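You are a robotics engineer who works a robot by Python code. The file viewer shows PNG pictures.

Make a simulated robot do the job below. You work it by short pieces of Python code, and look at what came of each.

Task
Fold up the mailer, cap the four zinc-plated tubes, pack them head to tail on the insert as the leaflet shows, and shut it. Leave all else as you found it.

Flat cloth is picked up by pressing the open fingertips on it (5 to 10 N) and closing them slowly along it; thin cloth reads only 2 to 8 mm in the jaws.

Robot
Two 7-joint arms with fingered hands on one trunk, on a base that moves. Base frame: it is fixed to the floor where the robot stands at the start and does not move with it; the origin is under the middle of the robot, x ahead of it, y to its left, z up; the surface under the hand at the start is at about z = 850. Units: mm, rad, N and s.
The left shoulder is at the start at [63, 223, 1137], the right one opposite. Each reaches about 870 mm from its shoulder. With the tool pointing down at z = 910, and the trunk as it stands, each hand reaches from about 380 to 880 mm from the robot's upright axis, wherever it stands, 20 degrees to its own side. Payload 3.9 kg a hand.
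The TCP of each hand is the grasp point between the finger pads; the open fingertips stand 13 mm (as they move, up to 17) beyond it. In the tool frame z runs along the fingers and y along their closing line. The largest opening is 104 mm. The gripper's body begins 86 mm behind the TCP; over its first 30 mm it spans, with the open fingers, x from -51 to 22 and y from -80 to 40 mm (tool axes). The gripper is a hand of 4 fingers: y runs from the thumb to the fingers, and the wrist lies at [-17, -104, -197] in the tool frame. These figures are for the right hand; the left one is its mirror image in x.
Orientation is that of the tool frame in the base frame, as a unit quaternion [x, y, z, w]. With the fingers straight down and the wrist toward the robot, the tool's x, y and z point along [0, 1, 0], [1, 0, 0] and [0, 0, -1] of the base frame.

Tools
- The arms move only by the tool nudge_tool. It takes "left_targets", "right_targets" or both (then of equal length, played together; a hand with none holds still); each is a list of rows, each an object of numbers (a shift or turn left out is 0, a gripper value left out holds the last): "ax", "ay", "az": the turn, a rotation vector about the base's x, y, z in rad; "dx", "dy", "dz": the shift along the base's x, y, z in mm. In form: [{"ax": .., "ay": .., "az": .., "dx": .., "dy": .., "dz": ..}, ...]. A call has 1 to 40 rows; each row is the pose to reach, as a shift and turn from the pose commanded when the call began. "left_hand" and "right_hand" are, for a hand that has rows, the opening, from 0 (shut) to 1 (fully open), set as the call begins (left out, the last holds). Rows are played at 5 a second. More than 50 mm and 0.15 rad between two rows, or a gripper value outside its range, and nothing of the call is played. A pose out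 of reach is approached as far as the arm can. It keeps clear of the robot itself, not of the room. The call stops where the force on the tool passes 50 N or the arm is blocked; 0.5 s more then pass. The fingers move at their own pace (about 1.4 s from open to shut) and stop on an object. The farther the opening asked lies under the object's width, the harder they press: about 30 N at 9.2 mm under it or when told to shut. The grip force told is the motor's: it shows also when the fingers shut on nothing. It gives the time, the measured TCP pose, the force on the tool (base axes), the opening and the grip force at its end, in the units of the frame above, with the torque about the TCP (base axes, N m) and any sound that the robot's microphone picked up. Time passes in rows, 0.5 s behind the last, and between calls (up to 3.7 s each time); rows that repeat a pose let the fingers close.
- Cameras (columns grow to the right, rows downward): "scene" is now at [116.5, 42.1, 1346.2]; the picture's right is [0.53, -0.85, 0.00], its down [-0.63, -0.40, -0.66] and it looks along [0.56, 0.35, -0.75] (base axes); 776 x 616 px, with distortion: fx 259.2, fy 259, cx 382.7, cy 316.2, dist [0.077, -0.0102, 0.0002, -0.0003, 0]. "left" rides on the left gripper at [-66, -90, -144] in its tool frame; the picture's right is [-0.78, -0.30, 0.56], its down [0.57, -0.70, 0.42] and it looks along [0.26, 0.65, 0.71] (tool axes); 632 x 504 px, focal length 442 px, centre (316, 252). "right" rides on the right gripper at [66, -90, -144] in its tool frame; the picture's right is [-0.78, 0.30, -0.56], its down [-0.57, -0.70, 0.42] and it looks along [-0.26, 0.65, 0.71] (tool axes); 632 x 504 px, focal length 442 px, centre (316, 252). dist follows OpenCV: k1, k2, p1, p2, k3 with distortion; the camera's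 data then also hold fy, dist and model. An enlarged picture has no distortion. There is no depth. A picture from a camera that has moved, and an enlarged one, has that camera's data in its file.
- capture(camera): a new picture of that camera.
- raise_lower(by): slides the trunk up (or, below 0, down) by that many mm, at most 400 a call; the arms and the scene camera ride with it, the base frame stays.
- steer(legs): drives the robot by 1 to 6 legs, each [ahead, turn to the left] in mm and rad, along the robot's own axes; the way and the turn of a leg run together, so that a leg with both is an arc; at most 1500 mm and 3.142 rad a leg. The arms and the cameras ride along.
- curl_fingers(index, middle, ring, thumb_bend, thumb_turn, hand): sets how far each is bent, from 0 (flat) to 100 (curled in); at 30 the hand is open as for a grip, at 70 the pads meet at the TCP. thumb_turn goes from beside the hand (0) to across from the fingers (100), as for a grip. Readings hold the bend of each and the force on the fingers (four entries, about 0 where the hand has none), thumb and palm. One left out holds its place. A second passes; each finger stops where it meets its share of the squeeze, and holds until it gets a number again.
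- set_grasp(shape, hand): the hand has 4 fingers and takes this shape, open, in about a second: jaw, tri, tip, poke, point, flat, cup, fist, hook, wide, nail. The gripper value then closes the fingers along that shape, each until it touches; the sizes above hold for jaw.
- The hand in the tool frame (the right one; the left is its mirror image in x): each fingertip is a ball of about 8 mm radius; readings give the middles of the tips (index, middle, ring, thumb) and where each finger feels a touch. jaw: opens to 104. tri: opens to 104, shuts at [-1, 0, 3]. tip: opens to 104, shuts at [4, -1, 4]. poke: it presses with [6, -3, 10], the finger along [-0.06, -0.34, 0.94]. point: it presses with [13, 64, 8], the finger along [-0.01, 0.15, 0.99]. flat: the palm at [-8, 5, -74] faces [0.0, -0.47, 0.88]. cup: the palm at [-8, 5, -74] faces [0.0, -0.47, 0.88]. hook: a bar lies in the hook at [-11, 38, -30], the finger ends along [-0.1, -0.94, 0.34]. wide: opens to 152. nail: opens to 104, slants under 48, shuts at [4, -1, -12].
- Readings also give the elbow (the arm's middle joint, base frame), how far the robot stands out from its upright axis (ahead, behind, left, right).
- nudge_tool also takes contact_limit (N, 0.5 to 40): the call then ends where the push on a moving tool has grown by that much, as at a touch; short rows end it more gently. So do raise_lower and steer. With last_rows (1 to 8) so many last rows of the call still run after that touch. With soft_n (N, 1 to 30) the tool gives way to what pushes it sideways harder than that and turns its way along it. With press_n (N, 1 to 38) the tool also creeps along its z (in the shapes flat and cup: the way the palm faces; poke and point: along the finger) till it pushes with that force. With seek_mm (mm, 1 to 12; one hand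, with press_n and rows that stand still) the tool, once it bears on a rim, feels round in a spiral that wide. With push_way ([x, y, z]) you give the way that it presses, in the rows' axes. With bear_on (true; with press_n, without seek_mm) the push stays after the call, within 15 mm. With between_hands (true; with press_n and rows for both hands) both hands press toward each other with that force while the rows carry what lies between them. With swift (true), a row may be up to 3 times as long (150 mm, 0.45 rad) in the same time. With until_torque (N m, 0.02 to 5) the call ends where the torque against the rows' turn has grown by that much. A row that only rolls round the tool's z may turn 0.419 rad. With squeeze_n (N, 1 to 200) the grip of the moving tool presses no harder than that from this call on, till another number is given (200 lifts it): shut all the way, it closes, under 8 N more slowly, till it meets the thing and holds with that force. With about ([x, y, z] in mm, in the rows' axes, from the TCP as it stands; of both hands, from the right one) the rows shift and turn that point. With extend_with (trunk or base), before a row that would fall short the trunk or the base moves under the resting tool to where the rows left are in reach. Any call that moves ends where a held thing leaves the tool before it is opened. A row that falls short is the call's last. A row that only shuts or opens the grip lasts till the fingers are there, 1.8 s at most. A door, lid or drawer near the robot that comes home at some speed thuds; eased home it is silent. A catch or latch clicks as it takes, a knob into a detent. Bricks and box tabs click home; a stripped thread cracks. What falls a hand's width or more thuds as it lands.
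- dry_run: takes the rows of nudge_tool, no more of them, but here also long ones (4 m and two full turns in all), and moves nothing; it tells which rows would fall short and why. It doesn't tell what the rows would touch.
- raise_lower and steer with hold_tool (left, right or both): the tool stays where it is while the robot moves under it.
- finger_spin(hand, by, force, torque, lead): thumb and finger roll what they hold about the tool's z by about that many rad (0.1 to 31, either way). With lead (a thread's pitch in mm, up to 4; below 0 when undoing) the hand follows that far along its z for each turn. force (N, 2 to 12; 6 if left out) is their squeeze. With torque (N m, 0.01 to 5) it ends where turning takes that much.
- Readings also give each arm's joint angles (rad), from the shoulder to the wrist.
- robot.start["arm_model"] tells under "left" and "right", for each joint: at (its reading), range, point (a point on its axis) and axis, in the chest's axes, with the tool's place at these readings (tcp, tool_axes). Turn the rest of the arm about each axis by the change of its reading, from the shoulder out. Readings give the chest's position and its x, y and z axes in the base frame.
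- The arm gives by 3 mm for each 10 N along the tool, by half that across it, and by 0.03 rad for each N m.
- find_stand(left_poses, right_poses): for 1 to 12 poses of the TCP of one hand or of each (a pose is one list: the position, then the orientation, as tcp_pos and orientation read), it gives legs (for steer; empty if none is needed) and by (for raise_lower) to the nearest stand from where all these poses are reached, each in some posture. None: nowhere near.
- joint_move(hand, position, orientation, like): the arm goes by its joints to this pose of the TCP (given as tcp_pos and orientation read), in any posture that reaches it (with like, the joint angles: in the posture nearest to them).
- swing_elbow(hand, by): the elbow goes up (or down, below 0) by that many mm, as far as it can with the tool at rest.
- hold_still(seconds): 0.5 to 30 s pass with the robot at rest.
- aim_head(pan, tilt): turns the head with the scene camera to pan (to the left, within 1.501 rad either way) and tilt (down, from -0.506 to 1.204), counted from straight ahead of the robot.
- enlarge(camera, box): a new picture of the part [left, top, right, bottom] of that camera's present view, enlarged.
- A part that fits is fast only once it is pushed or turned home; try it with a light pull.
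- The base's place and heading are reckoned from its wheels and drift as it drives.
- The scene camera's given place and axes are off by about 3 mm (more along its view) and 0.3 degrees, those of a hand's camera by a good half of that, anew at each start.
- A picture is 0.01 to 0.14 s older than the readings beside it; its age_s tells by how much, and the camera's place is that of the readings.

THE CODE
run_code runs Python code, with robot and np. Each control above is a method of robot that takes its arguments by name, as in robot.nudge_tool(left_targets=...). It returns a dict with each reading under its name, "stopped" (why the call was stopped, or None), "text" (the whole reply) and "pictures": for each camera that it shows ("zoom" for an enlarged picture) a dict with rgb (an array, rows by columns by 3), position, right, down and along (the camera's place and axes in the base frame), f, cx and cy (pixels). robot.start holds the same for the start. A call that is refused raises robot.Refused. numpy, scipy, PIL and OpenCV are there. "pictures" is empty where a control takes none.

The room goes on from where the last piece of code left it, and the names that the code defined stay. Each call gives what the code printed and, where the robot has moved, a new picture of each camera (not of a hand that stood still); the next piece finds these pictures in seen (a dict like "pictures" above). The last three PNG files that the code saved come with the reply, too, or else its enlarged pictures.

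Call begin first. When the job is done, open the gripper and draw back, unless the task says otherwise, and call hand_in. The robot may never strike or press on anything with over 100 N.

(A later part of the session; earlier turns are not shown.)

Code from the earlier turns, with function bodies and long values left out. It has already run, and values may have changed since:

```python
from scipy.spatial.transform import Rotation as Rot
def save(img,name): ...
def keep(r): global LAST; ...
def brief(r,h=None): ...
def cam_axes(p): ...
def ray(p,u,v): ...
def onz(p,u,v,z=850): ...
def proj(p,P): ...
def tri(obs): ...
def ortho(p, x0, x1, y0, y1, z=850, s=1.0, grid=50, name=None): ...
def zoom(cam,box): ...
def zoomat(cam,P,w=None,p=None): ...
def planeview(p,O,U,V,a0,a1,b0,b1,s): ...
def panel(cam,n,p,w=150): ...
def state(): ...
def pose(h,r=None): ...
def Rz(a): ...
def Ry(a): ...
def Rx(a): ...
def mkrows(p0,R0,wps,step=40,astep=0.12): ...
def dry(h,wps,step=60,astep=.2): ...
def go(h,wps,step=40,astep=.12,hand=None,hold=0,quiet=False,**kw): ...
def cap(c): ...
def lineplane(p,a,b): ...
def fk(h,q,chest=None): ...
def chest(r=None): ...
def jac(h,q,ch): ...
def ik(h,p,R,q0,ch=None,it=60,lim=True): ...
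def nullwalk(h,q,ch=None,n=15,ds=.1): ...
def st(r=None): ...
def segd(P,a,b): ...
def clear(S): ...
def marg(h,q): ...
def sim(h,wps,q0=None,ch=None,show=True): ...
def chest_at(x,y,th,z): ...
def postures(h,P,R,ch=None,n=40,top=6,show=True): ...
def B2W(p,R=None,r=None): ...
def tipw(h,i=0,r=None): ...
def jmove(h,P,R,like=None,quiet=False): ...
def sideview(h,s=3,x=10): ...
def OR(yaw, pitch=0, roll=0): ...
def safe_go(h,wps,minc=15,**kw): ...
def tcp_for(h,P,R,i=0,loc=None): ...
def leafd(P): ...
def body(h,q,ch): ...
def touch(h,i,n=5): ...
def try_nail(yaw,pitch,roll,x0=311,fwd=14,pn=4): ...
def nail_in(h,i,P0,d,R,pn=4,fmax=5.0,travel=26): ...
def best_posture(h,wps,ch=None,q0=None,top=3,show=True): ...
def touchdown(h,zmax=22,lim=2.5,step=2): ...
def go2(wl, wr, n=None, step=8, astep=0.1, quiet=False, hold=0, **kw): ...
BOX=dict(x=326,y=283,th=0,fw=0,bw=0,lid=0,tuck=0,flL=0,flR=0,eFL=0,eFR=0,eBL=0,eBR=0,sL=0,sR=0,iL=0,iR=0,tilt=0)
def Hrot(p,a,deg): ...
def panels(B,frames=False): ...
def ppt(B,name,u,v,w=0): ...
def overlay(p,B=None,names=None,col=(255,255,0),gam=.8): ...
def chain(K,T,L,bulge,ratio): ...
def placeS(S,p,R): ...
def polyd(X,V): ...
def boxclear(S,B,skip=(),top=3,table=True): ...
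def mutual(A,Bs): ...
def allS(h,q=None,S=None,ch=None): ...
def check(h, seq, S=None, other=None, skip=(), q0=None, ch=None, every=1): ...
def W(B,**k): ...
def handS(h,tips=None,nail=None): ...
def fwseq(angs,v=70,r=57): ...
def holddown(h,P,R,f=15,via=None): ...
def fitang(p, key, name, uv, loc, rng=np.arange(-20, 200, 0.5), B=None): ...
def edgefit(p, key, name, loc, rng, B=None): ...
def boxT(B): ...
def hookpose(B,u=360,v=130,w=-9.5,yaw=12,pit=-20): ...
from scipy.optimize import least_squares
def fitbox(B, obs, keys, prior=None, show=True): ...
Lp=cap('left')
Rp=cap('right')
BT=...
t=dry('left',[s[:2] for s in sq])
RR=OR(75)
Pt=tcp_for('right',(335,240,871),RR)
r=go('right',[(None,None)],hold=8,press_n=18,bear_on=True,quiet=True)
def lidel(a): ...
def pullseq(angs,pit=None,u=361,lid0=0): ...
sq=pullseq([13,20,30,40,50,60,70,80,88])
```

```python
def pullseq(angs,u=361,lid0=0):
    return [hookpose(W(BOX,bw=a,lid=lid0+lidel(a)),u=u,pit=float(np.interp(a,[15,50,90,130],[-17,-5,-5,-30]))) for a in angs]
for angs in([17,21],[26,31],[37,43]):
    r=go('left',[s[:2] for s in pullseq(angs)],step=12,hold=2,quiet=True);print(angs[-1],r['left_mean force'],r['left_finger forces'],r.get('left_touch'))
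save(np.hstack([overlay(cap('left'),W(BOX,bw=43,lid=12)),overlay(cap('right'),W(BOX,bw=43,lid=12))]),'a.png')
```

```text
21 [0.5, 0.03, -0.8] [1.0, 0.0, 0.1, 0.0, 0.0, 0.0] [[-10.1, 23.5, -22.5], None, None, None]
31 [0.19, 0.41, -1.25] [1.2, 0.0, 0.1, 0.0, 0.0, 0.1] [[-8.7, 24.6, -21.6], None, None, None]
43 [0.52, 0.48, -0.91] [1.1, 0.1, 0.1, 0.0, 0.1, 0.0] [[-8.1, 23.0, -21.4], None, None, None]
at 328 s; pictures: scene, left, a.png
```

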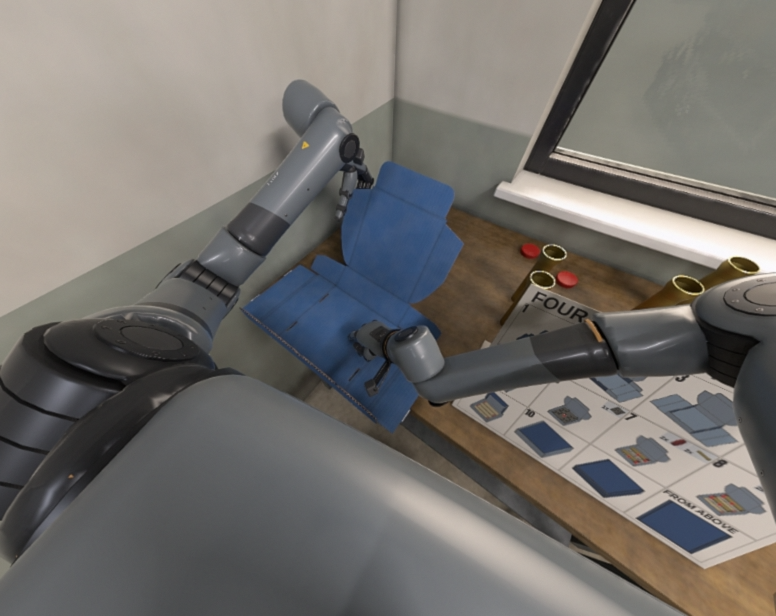

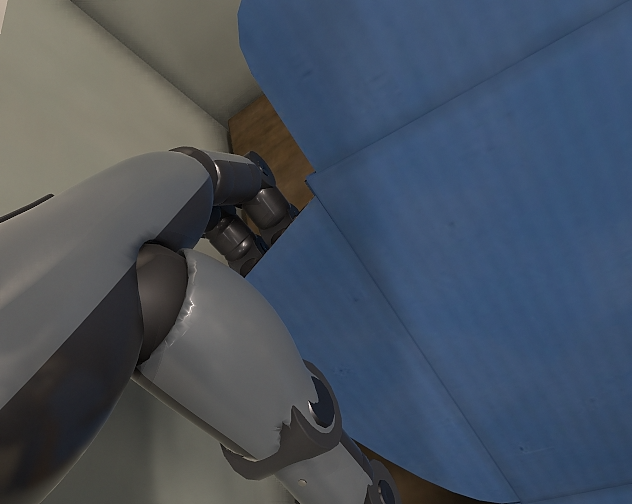

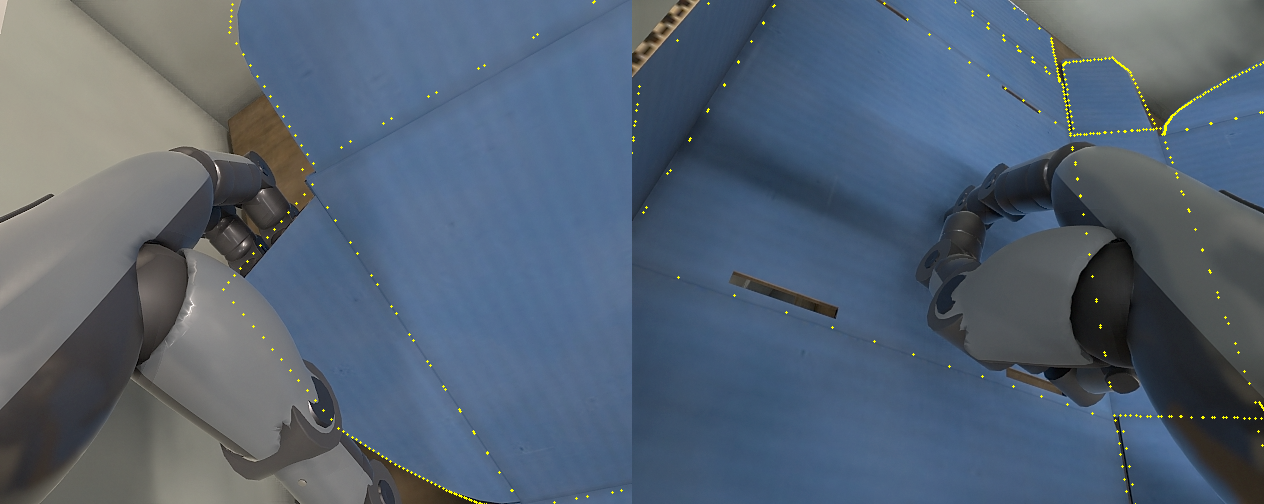

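```python
sq=pullseq([50,58,66,74,81,88],u=358)
check('left',sq,skip=[('indexT','flL'),('middleT','flL')],every=2)
for part in(sq[:3],sq[3:]):
    r=go('left',[s[:2] for s in part],step=14,hold=2,quiet=True);print(r['stopped'],r['left_mean force'],r['left_finger forces'],r['left_joint angles'],r['left_elbow'])
Bq=sq[-1][2]
save(np.hstack([overlay(cap('left'),Bq),overlay(cap('right'),Bq)]),'a.png')
```

```text
0 [ 541  418 1042] e0 (90, 'elbow-wall') (0.43, 6) [(1, 'ringT-flL'), (20, 'indexT-lid'), (23, 'indexK-tuck')] (208, 'upper/cam')
2 [ 476  418 1072] e0 (80, 'elbow-wall') (0.32, 6) [(1, 'ringT-flL'), (17, 'palm-tuck'), (20, 'indexT-lid')] (224, 'upper/cam')
4 [ 410  417 1082] e0 (84, 'elbow-wall') (0.21, 4) [(1, 'ringT-flL'), (12, 'palm-tuck'), (20, 'indexT-lid')] (231, 'thumbT/indexK')
5 [ 379  417 1081] e0 (93, 'elbow-wall') (0.13, 4) [(1, 'ringT-flL'), (10, 'palm-tuck'), (20, 'indexT-lid')] (232, 'thumbT/indexK')
None [0.86, 0.17, -1.0] [0.4, 0.6, 0.1, 0.1, 0.0, 0.0] [0.244, 0.876, 0.115, 2.112, 0.848, -1.696, 0.4] [98.8, 414.2, 1072.3]
None [0.86, 0.55, 0.46] [0.1, 0.9, 0.0, 0.0, 0.1, 0.0] [-0.075, 0.887, 0.421, 2.384, 0.988, -1.738, 0.375] [16.2, 404.2, 1067.0]
at 333 s; pictures: scene, left, a.png
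```

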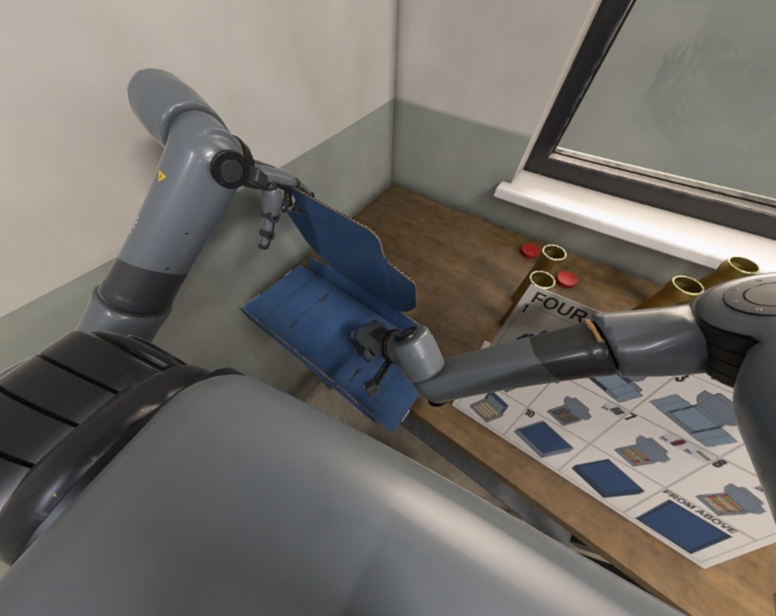

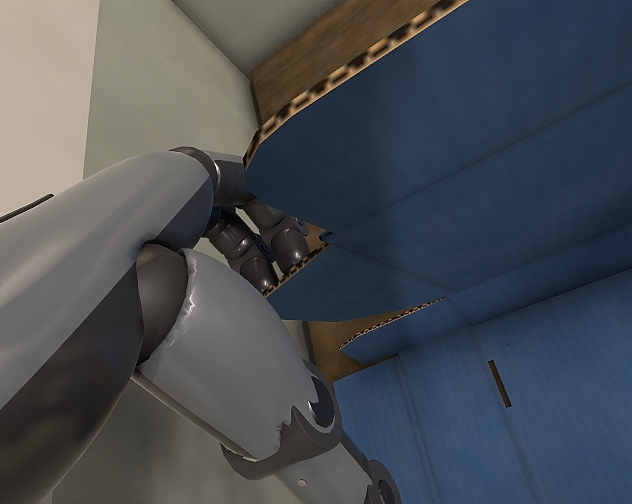

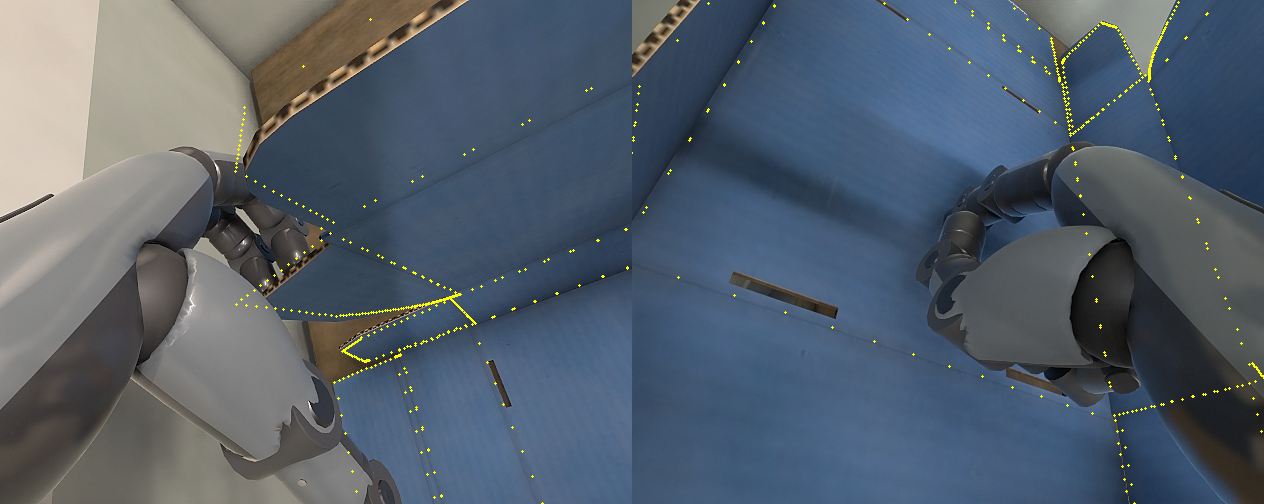

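```python
def pose_la(a,l,u=355,pit=-5):return hookpose(W(BOX,bw=a,lid=l),u=u,pit=pit)
r=go('left',[pose_la(a,l)[:2] for a,l in((80,11),(70,8),(60,5),(52,2))],step=14,hold=2,quiet=True);print(r['left_mean force'],r['left_finger forces'])
for stand in((-30,-73,12.6,1240),(-30,-73,12.6,1320),(-60,-80,12.6,1300)):
    ch=chest_at(*stand);print(stand)
    q,*_=sim('left',[pose('left')],ch=ch,show=False)
    sq=[pose_la(a,l,pit=p) for a,l,p in((70,8,-5),(90,15,-5),(105,18,-12),(120,20,-22),(135,22,-30))]
    check('left',sq,ch=ch,q0=q,other=allS('right'),skip=[('indexT','flL'),('middleT','flL')])
```

```text
[0.55, 0.09, 0.09] [0.1, 0.0, 0.0, 0.0, 0.0, 0.0]
(-30, -73, 12.6, 1240)
0 [ 476  417 1071] e0 (85, 'elbow-wall') (0.43, 6) [(1, 'ringT-flL'), (17, 'palm-tuck'), (20, 'indexT-lid')] (231, 'thumbT/middleK')
1 [ 370  417 1077] e0 (78, 'elbow-wall') (0.32, 4) [(1, 'ringT-flL'), (8, 'palm-tuck'), (20, 'indexT-lid')] (230, 'thumbT/indexK')
2 [ 299  417 1059] e0 (83, 'elbow-wall') (0.21, 4) [(1, 'ringT-flL'), (5, 'thumb1-tuck'), (20, 'indexT-lid')] (228, 'indexT/indexK')
3 [ 240  416 1025] e0 (91, 'wrist-wall') (0.14, 6) [(0, 'middleD-flL'), (14, 'thumb2-tuck'), (20, 'indexT-lid')] (211, 'indexD/index1')
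4 [195 416 975] e0 (84, 'wrist-wall') (0.14, 6) [(-7, 'middleD-flL'), (20, 'indexT-lid'), (21, 'thumbT-tuck')] (198, 'indexP/indexP')
(-30, -73, 12.6, 1320)
0 [ 476  417 1071] e0 (94, 'elbow-wall') (0.6, 6) [(1, 'ringT-flL'), (17, 'palm-tuck'), (20, 'indexT-lid')] (231, 'thumbT/middleK')
1 [ 370  417 1077] e0 (88, 'elbow-wall') (0.34, 4) [(1, 'ringT-flL'), (8, 'palm-tuck'), (20, 'indexT-lid')] (230, 'thumbT/indexK')
2 [ 299  417 1059] e0 (94, 'elbow-wall') (0.24, 4) [(1, 'ringT-flL'), (5, 'thumb1-tuck'), (20, 'indexT-lid')] (228, 'indexT/indexK')
3 [ 240  416 1025] e0 (91, 'wrist-wall') (0.22, 4) [(0, 'middleD-flL'), (14, 'thumb2-tuck'), (20, 'indexT-lid')] (211, 'indexD/index1')
4 [195 416 975] e0 (84, 'wrist-wall') (0.24, 4) [(-7, 'middleD-flL'), (20, 'indexT-lid'), (21, 'thumbT-tuck')] (198, 'indexP/indexP')
(-60, -80, 12.6, 1300)
0 [ 476  417 1071] e0 (103, 'elbow-wall') (0.58, 6) [(1, 'ringT-flL'), (17, 'palm-tuck'), (20, 'indexT-lid')] (231, 'thumbT/middleK')
1 [ 370  417 1077] e0 (89, 'elbow-wall') (0.44, 4) [(1, 'ringT-flL'), (8, 'palm-tuck'), (20, 'indexT-lid')] (230, 'thumbT/indexK')
2 [ 299  417 1059] e0 (90, 'elbow-wall') (0.32, 4) [(1, 'ringT-flL'), (5, 'thumb1-tuck'), (20, 'indexT-lid')] (228, 'indexT/indexK')
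3 [ 240  416 1025] e0 (91, 'wrist-wall') (0.29, 4) [(0, 'middleD-flL'), (14, 'thumb2-tuck'), (20, 'indexT-lid')] (211, 'indexD/index1')
4 [195 416 975] e0 (84, 'wrist-wall') (0.3, 4) [(-7, 'middleD-flL'), (20, 'indexT-lid'), (21, 'thumbT-tuck')] (198, 'indexP/indexP')
at 337 s; pictures: scene, right, left
```

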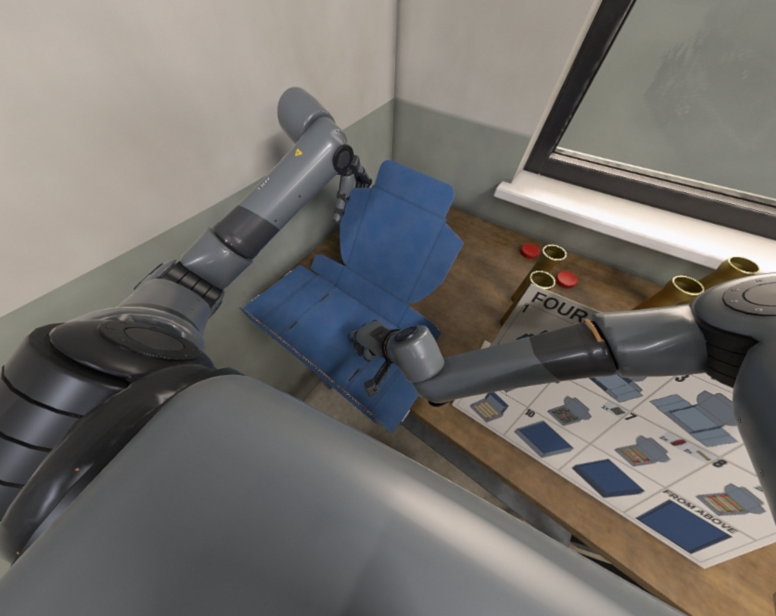

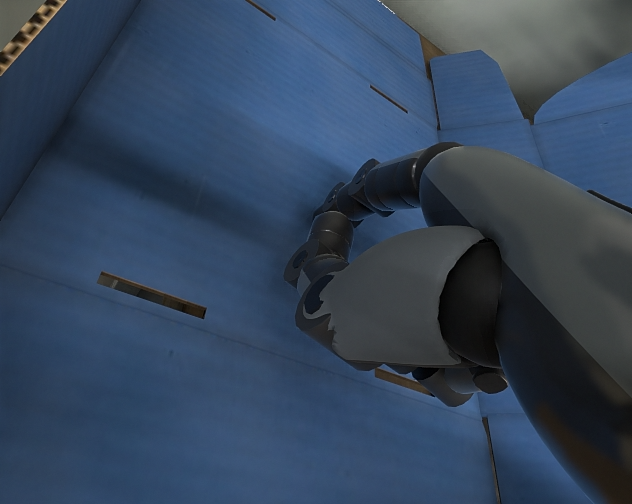

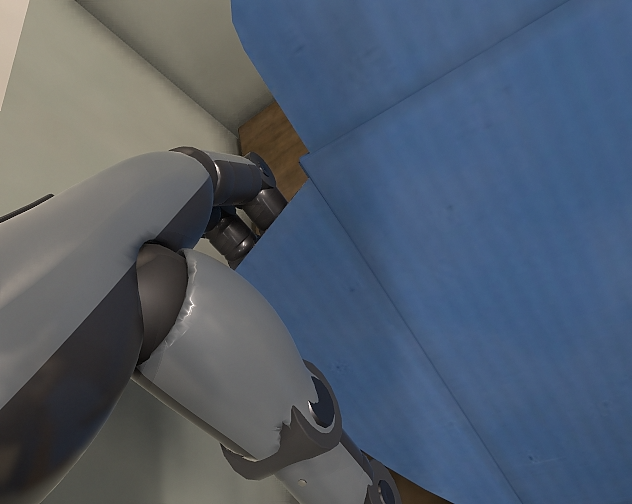

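```python
go('right',[(pose('right')[0]+[0,0,35],None)],step=10,quiet=True)
r=go('left',[pose_la(49,1)[:2]],step=14,quiet=True)
r=keep(robot.steer(legs=[[-70,0]],hold_tool='both'));r=keep(robot.raise_lower(by=60,hold_tool='both'));brief(r);st()
RR=OR(80,15);Pt=tcp_for('right',(328,152,871),RR)
safe_go('right',[(Pt+[0,0,15],RR),(Pt,RR)],quiet=True)
touchdown('right',lim=3,step=3)
r=go('right',[(None,None)],hold=8,press_n=16,bear_on=True);print('hold',tipw('right').round(1))
def pose_la(a,l,u=355,pit=None,yaw=None,v=133):
    pit=float(np.interp(a,[90,135],[-5,-18])) if pit is None else pit;yaw=float(np.interp(a,[55,90],[12,3])) if yaw is None else yaw
    return hookpose(W(BOX,bw=a,lid=l),u=u,v=v,pit=pit,yaw=yaw)
sq=[pose_la(a,l) for a,l in((60,4),(70,8),(80,11),(90,14),(100,17),(110,19),(120,21),(128,22),(135,23))]
check('left',sq,skip=[('indexT','flL'),('middleT','flL')])
for s in sq[-3:]:print(boxclear(allS('right'),s[2],[('index','sR'),('index','base'),('index','TABLE'),('thumb','TABLE'),('thumb','iR'),('thumb','tR'),('thumb','sR')]))
```

```text
t=343.2 stop=None
 left pos=[572.0, 415.6, 1016.3] q=[0.628, 0.777, -0.036, -0.027] F=[0.7, 0.0, 0.1] T=[0.0, 0.01, -0.01] open=92.7 g=0.1 ff=[0.0, 0.0, 0.0, 0.0, 0.0, 0.0]
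 right pos=[331.4, 176.7, 881.3] q=[0.127, 0.992, 0.001, 0.001] F=[-0.4, -0.3, 0.3] T=[-0.02, -0.04, 0.01] open=0.2 g=0.2 ff=[0.0, 0.0, 0.0, 0.0, 0.0, 0.0]
  stops so far: 2
base [-28.5, -73.6, 0.215] chest [-28.9, -72.4, 1297.9] out [774.0, 243.0, 467.0, 299.0] elb [142.7, 366.1, 1149.7] [390.1, -212.3, 1272.1] 
 qL [0.648, 0.747, -0.353, 1.395, 0.723, -1.278, 0.325] 
 qR [1.463, 0.38, -2.028, 1.78, 0.351, -0.52, 1.463]
t=348.5 stop=None
 right pos=[332.1, 93.6, 839.2] q=[0.085, 0.986, 0.145, 0.01] F=[-0.5, -5.7, 13.2] T=[0.86, 0.02, 0.01] open=96.1 g=0.1 ff=[13.0, 0.0, 0.1, 0.1, 0.1, 0.0]
  left_mean force: [0.04, 0.21, 0.07]
  left_touch: [None, None, [24.8, 23.8, -17.2], None]
  right_mean force: [-0.15, -4.09, 10.14]
  right_still pressing with: 16
  right_touch: [[12.8, 62.2, 4.2], None, None, None]
  right joints allow a turn about the tool's z of: [2.443, -3.84]
  stops so far: 2
hold [329.8 155.3 858. ]
0 [ 527  421 1049] e0 (106, 'wrist-wall') (0.64, 6) [(4, 'ringT-flL'), (23, 'indexT-lid'), (25, 'indexK-tuck')] (322, 'thumbT/indexP')
1 [ 476  422 1071] e0 (90, 'elbow-wall') (0.58, 6) [(5, 'ringT-flL'), (21, 'palm-tuck'), (23, 'indexT-lid')] (322, 'thumbT/indexP')
2 [ 425  424 1080] e0 (82, 'elbow-wall') (0.54, 4) [(5, 'ringT-flL'), (17, 'palm-tuck'), (23, 'indexT-lid')] (324, 'thumbT/indexP')
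3 [ 374  425 1078] e0 (81, 'elbow-wall') (0.4, 4) [(6, 'ringT-flL'), (17, 'palm-tuck'), (23, 'indexT-lid')] (327, 'thumbT/indexP')
4 [ 323  425 1066] e0 (82, 'wrist-wall') (0.29, 4) [(6, 'ringT-flL'), (15, 'thumb1-tuck'), (23, 'indexT-lid')] (319, 'indexT/indexP')
5 [ 279  425 1046] e0 (80, 'wrist-wall') (0.22, 4) [(6, 'ringT-flL'), (17, 'thumb1-tuck'), (23, 'indexT-lid')] (306, 'indexD/indexP')
6 [ 240  425 1018] e0 (79, 'wrist-wall') (0.19, 4) [(5, 'middleD-flL'), (23, 'indexT-lid'), (25, 'thumbP-tuck')] (293, 'indexD/indexD')
7 [214 424 992] e0 (78, 'wrist-wall') (0.18, 4) [(1, 'middleD-flL'), (23, 'indexT-lid'), (28, 'thumbD-tuck')] (285, 'indexD/indexD')
8 [196 424 966] e0 (77, 'wrist-wall') (0.2, 4) [(-2, 'middleD-flL'), (23, 'indexT-lid'), (31, 'thumbD-tuck')] (279, 'indexD/indexD')
[(13, 'ringP-iR'), (14, 'middleP-sR'), (14, 'middleP-tR')]
[(13, 'ringP-iR'), (14, 'middleP-sR'), (14, 'middleP-tR')]
[(11, 'index1-flR'), (13, 'ringP-iR'), (14, 'middleP-sR')]
at 349 s; pictures: scene, right, left
```

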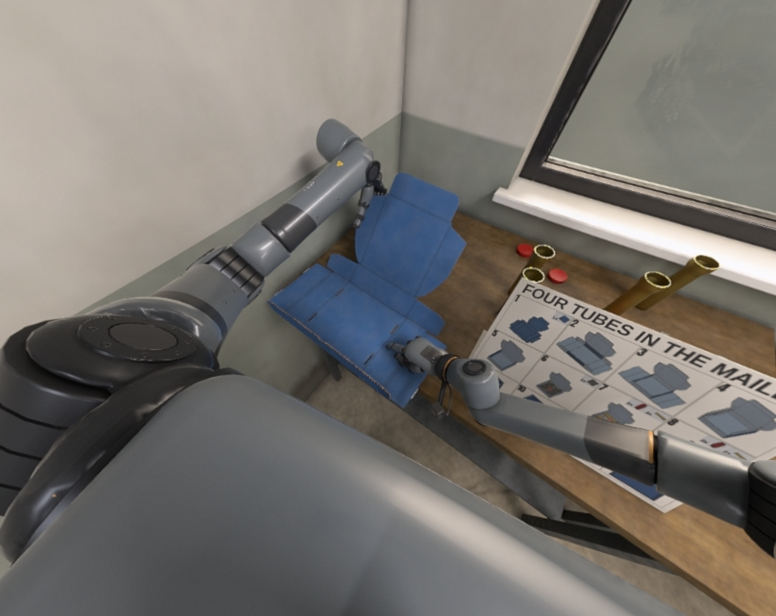

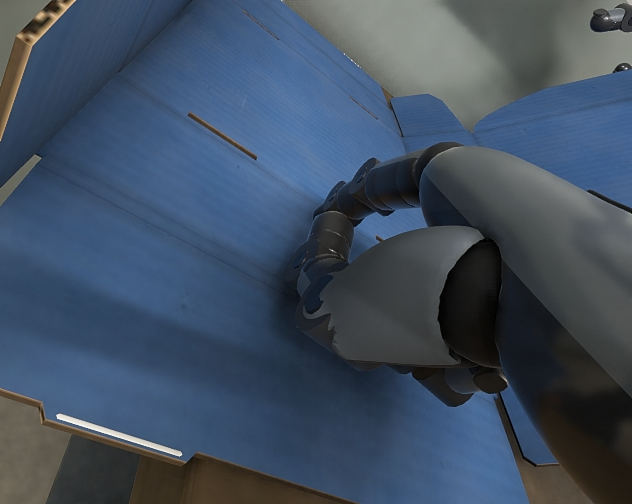

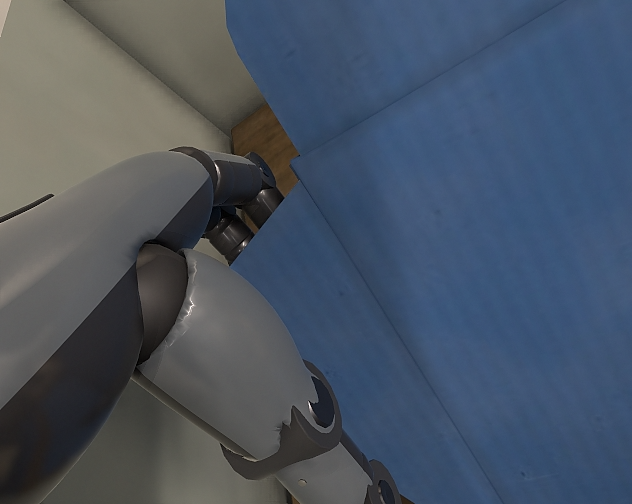

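```python
sq=[pose_la(a,l,u=353) for a,l in((60,4),(70,8),(80,11),(90,14),(100,16),(111,18))]
for part in(sq[:3],sq[3:]):
    r=go('left',[s[:2] for s in part],step=14,hold=2,quiet=True);print(r['stopped'],r['left_mean force'],r['left_finger forces'],r['left_joint angles'],r['left_elbow'])
Bq=sq[-1][2]
save(np.hstack([overlay(cap('left'),Bq),overlay(cap('right'),Bq)]),'a.png')
```

```text
None [0.63, 0.26, -0.04] [0.5, 0.2, 0.0, 0.1, 0.1, 0.0] [0.197, 0.963, 0.028, 1.976, 0.934, -1.456, 0.26] [13.6, 404.0, 1146.5]
None [0.46, 0.1, 0.33] [0.0, 0.7, 0.2, 0.0, 0.0, 0.0] [-0.316, 0.899, 0.384, 2.292, 1.028, -1.524, 0.115] [-111.7, 375.3, 1131.9]
at 355 s; pictures: scene, right, left, a.png
```

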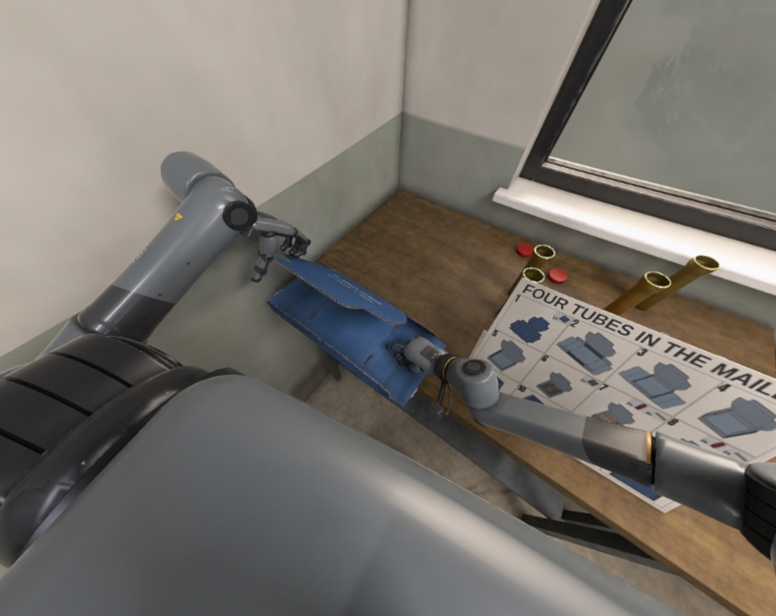

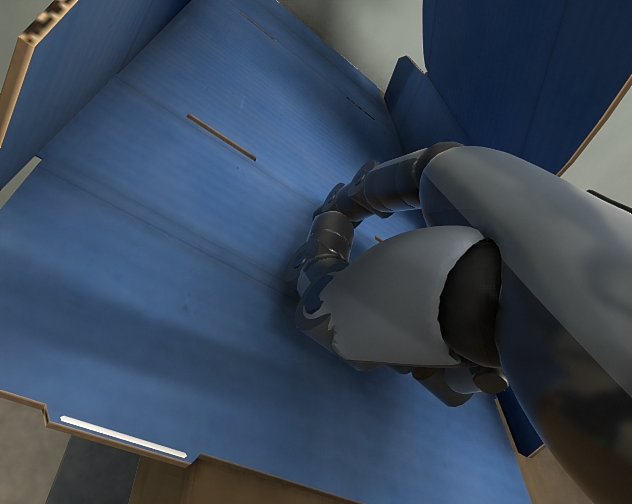

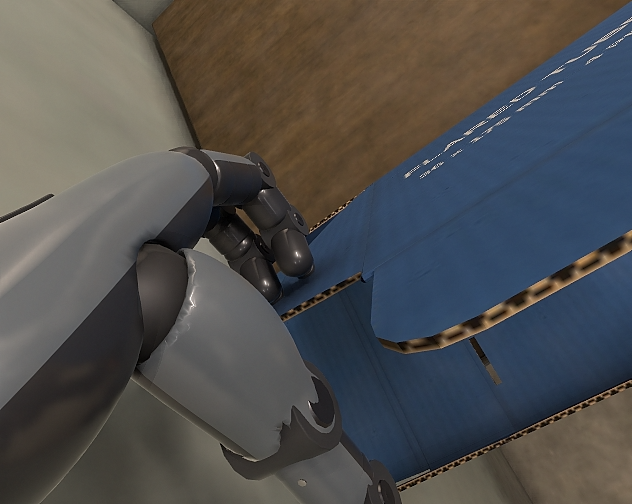

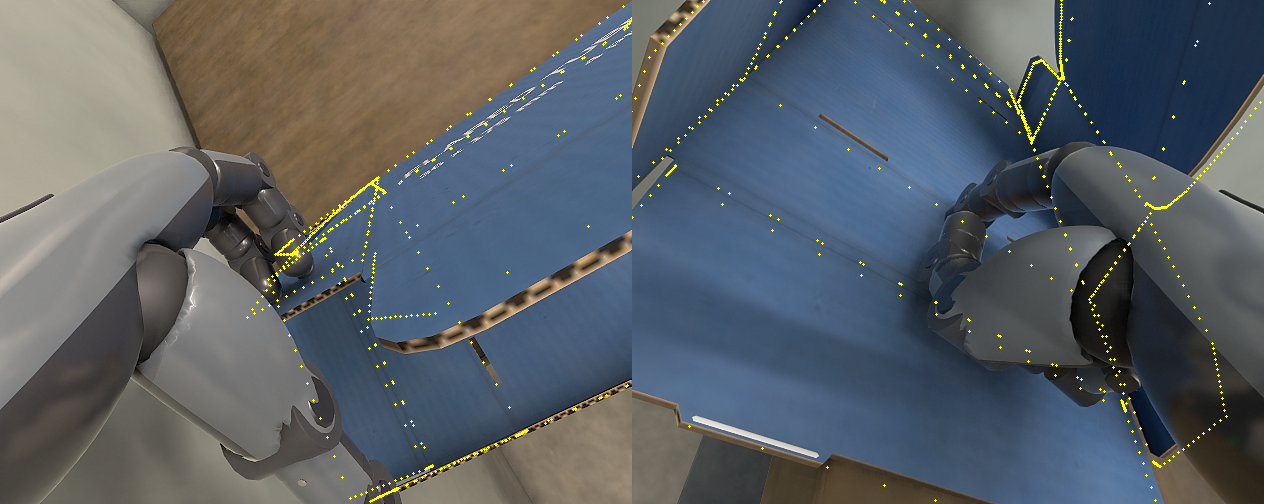

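```python
def overbend_back(top,u=350):
    sq=[pose_la(a,float(np.interp(a,[90,111,135],[10,17,21])),u=u) for a in top]
    r=go('left',[s[:2] for s in sq],step=14,hold=2,quiet=True);print(r['stopped'],r['left_mean force'],r['left_finger forces']);return r
overbend_back([118,124])
Rb=cap('right');Lb=cap('left')
sq=[pose_la(a,l,u=351) for a,l in((115,17),(105,13),(95,9),(85,5),(76,1),(68,0))]
r=go('left',[s[:2] for s in sq],step=14,hold=2,quiet=True);print(r['left_mean force'],r['left_finger forces'])
save(np.hstack([Lb['rgb'],Rb['rgb']]),'a.png')
```

```text
None [0.41, 0.36, 0.41] [0.0, 0.7, 0.1, 0.0, 0.1, 0.1]
[0.28, -0.05, -0.28] [0.1, 0.0, 0.0, 0.0, 0.1, 0.0]
at 362 s; pictures: scene, right, left, a.png
```

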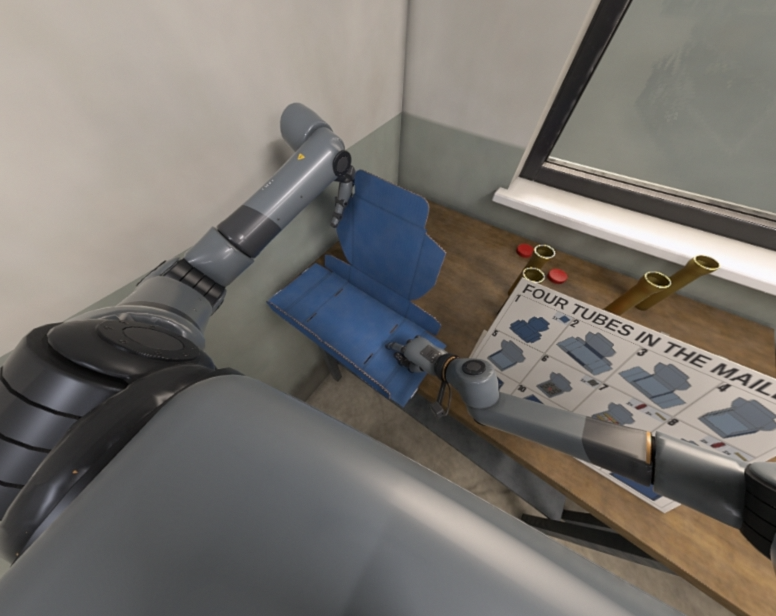

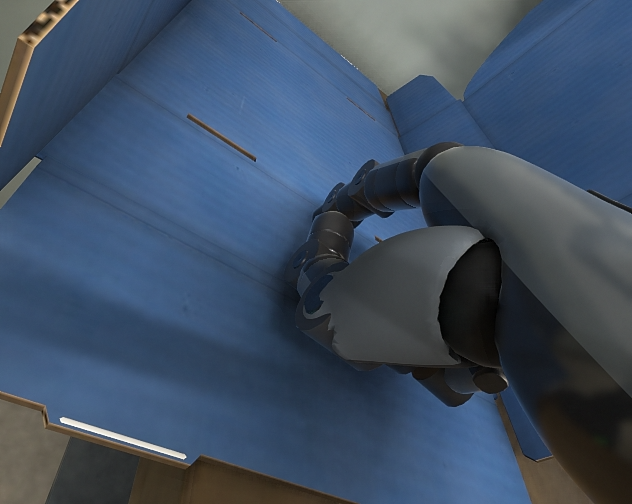

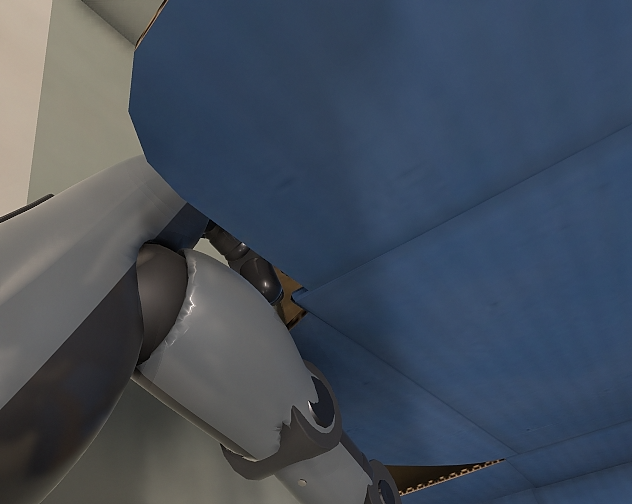

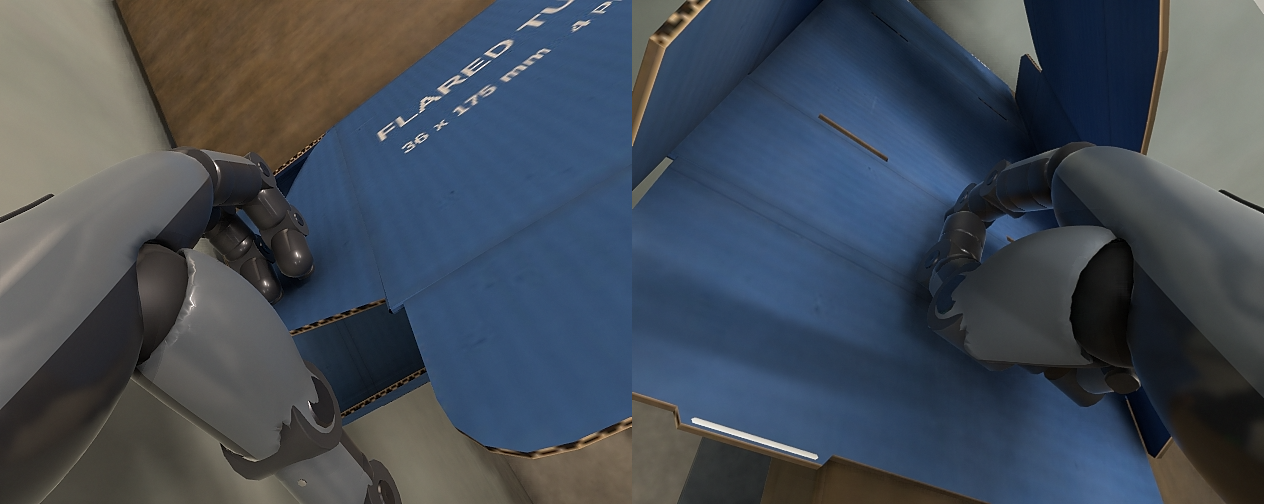

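```python
Lp=seen['left'];Rp=seen['right']
obs=[(Rp,'eBL',(116,215.5,1.5),(387,97)),(Rp,'eBL',(158,215.5,1.5),(419,75)),(Rp,'eBL',(169,190,1.5),(432,77)),(Rp,'base',(110,112.5,1.5),(401,136)),(Rp,'lid',(177.5,102.5,1.5),(464,101)),
     (Rp,'base',(-76,-111,1.5),(188,116)),(Rp,'base',(-40,-111,1.5),(255,161)),(Rp,'sR',(-110,-181.5,1.5),(38,156)),
     (Lp,'eBL',(175,110,1.5),(504,461)),(Lp,'lid',(392.5,102.5,1.5),(293,295))]
Bq=fitbox(W(BOX,bw=78,lid=0),obs,['x','y','th','bw','lid'])
save(np.hstack([overlay(Lp,Bq),overlay(Rp,Bq)]),'a.png')
```

```text
{'x': 327.3, 'y': 286.2, 'th': 0.3, 'bw': 75.0, 'lid': 5.9} res [ 0.7  1.1 -0.   1.1  0.4  0.4 -1.9  3.  -2.9  1.8 -0.5  6.1 -0.5  4.3
 -1.8 -3.8  3.7 -1.4 -4.2  0.6]
at 362 s; pictures: a.png
```

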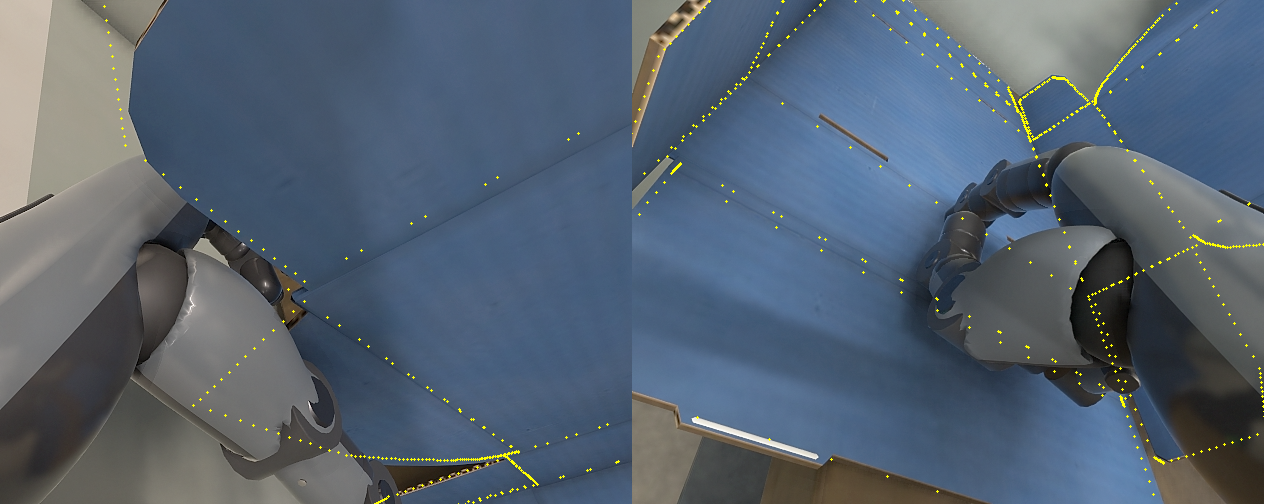

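```python
BOX.update(x=327.3,y=285.5,th=0.3)
overbend_back([78,88,100,112,122,130,136.5],u=349)
Rb=cap('right');Lb=cap('left')
sq=[pose_la(a,l,u=350) for a,l in((128,20),(118,17),(108,13),(98,9),(90,6),(82,4))]
r=go('left',[s[:2] for s in sq],step=14,hold=2,quiet=True);print(r['left_mean force'],r['left_finger forces'])
save(np.hstack([Lb['rgb'],Rb['rgb']]),'a.png')
```

```text
None [0.33, -0.09, 0.27] [0.0, 0.9, 0.0, 0.1, 0.0, 0.0]
[-2.51, 3.55, 9.87] [0.1, 0.1, 0.1, 0.0, 10.2, 0.0]
at 373 s; pictures: scene, right, left, a.png
```

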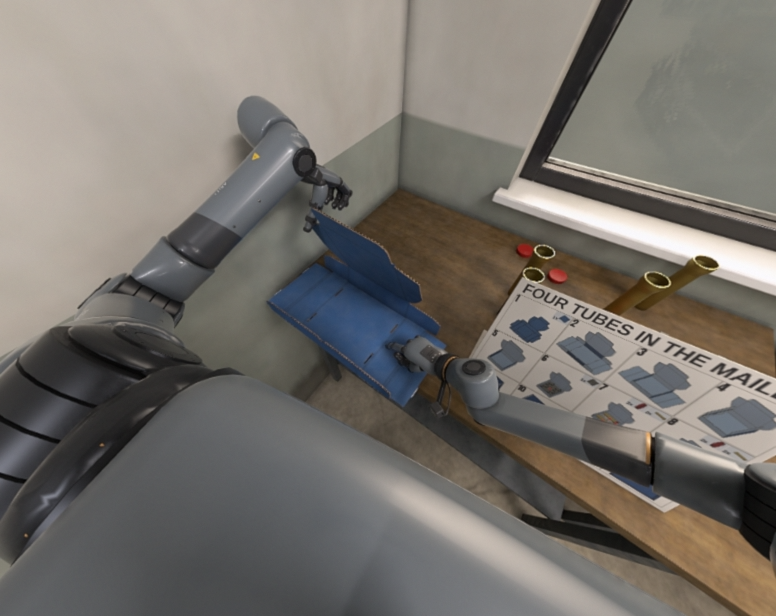

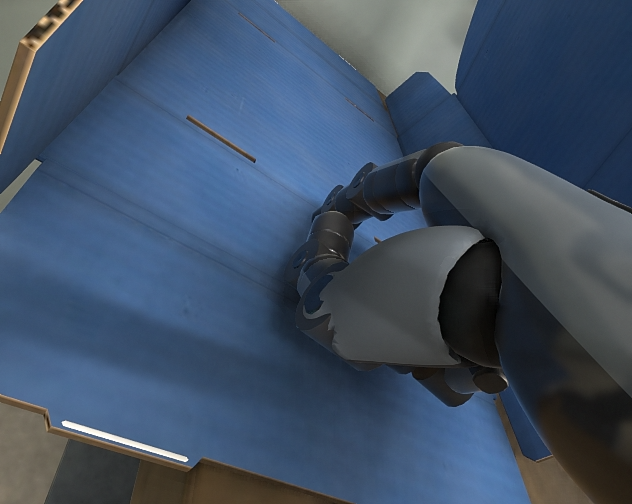

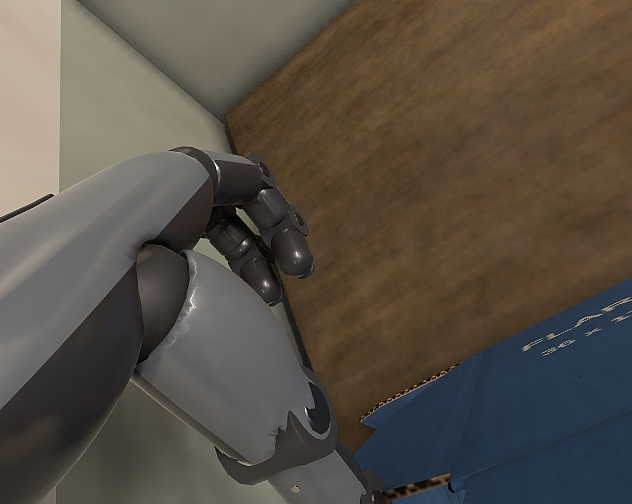

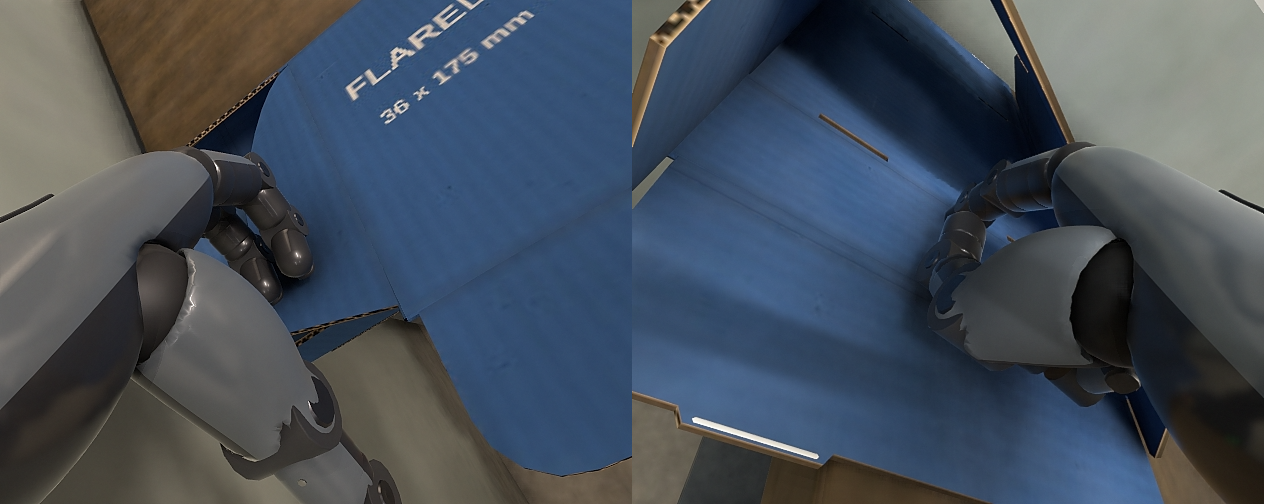

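```python
r=go('left',[(pose('left')[0]+[-4,6,20],None),(pose('left')[0]+[-10,10,55],None)],step=8,hold=1)
z=zoom('scene',[250,170,480,400])
```

```text
t=375.7 stop=None
 left pos=[428.0, 437.5, 1127.7] q=[0.674, 0.738, -0.032, -0.028] F=[0.2, 0.1, 0.6] T=[0.04, 0.01, 0.03] open=92.6 g=0.0 ff=[0.0, 0.0, 0.0, 0.0, 0.0, 0.1]
  right_still pressing with: 16
  right_touch: [[12.9, 62.2, 3.7], None, None, None]
  left joints allow a turn about the tool's z of: [2.094, -2.793]
  stops so far: 2
at 376 s; pictures: scene, left, 380_zoom.png
```

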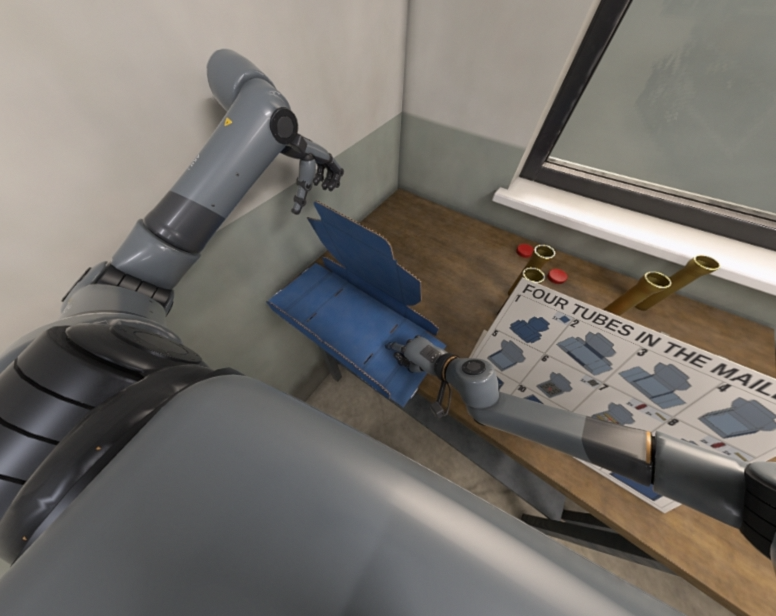

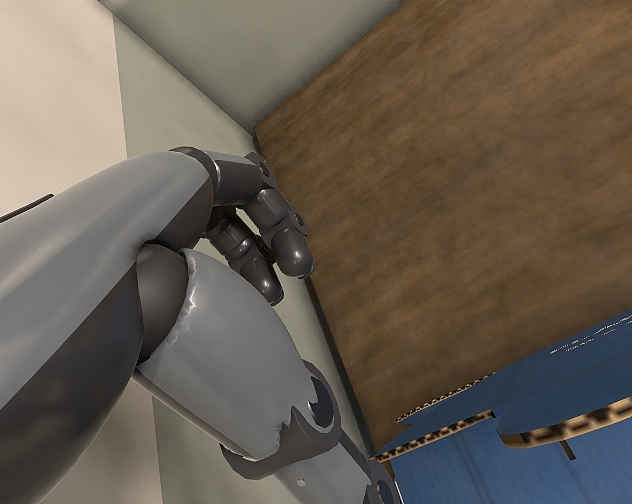

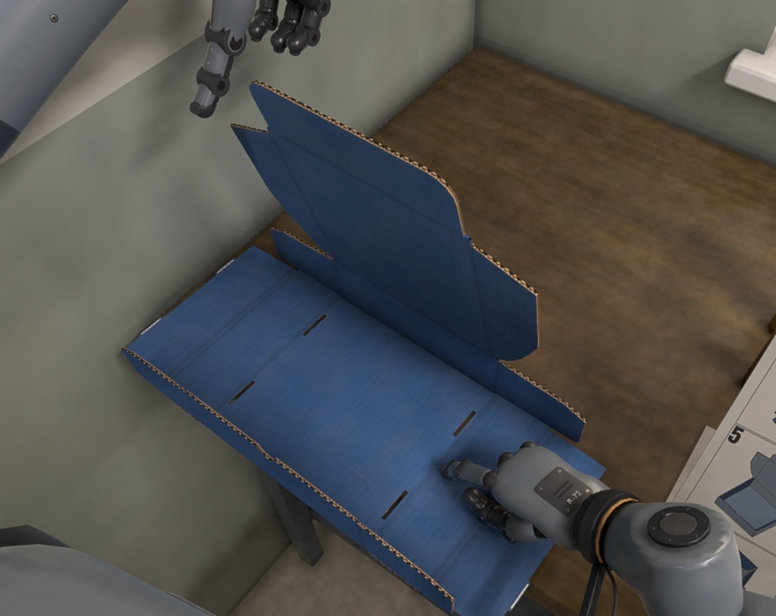

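```python
Z1=z;Rp=cap('right');Lp=seen['left']
save(np.hstack([Rp['rgb'],Lp['rgb']]),'a.png')
obs=[(Rp,'base',(-76,-107,1.5),(188,116)),(Rp,'base',(-40,-107,1.5),(255,161)),(Rp,'sR',(-110,-181.5,1.5),(38,156)),(Rp,'base',(110,112.5,1.5),(401,136)),(Rp,'base',(-76,107,1.5),(240,12)),(Rp,'base',(76,107,1.5),(375,122))]
B1=fitbox(BOX,obs,['x','y','th'])
SC=dict(r=np.zeros(3))
def corr(p,r=None):
    r=SC['r'] if r is None else r
    A=Rot.from_rotvec(r).as_matrix()@cam_axes(p);return dict(p,right=A[0],down=A[1],along=A[2])
pts=[((76,107),(324,315)),((40,107),(305,334)),((-40,107),(252,381)),((-76,107),(230,402)),((76,-107),(474,411)),((40,-107),(456,434)),((-40,-107),(405,491)),((-76,-107),(385,517))]
s=least_squares(lambda r:np.concatenate([proj(corr(Z1,r),ppt(B1,'base',*l,1.5))-uv for l,uv in pts]),np.zeros(3));print(np.degrees(s.x),s.fun.round(1));SC['r']=s.x
Zc=corr(Z1)
obs=[(Zc,'eBR',(158,-215.5,0),(584,422)),(Zc,'eBR',(175,-110,0),(502,362)),(Zc,'eBL',(175,110,0),(331,258)),(Zc,'flR',(365,-161,0),(537,293)),(Zc,'flL',(365,161,0),(232,125)),(Zc,'lid',(392.5,-102.5,0),(470,238)),(Zc,'eFL',(-158,215.5,0),(123,350)),(Zc,'fw',(-177,11,0),(258,444)),
 (Lp,'eBL',(175,110,0),(494,374)),(Lp,'flL',(386,102.5,0),(490,415))]
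B2=fitbox(W(B1,bw=85,lid=20),obs,['bw','lid','fw','flL','flR'])
save(overlay(Zc,B2),'b.png')
```

```text
{'x': 324.9, 'y': 284.8, 'th': 1.0} res [ 1.8  2.5  1.2  0.4 -1.1 -1.8 -2.6  1.2 -0.1  1.1 -0.5 -2.1]
[ 0.37664764 -0.49150825  0.14006541] [ 0.7 -0.9 -1.5 -0.2  1.2 -0.6 -1.   0.8  0.9 -0.1 -1.2  0.5  2.  -0.3
 -1.   0.8]
{'bw': 90.1, 'lid': 14.9, 'fw': 90.2, 'flL': 4.9, 'flR': 3.4} res [ 2.4 -0.4 -1.  -2.9  3.3 -0.1  1.7  1.5 -1.3 -1.   2.6 -1.4 -1.  -1.7
  0.3  0.6 15.4 -6.   8.2 -4. ]
at 376 s; pictures: a.png, b.png
```

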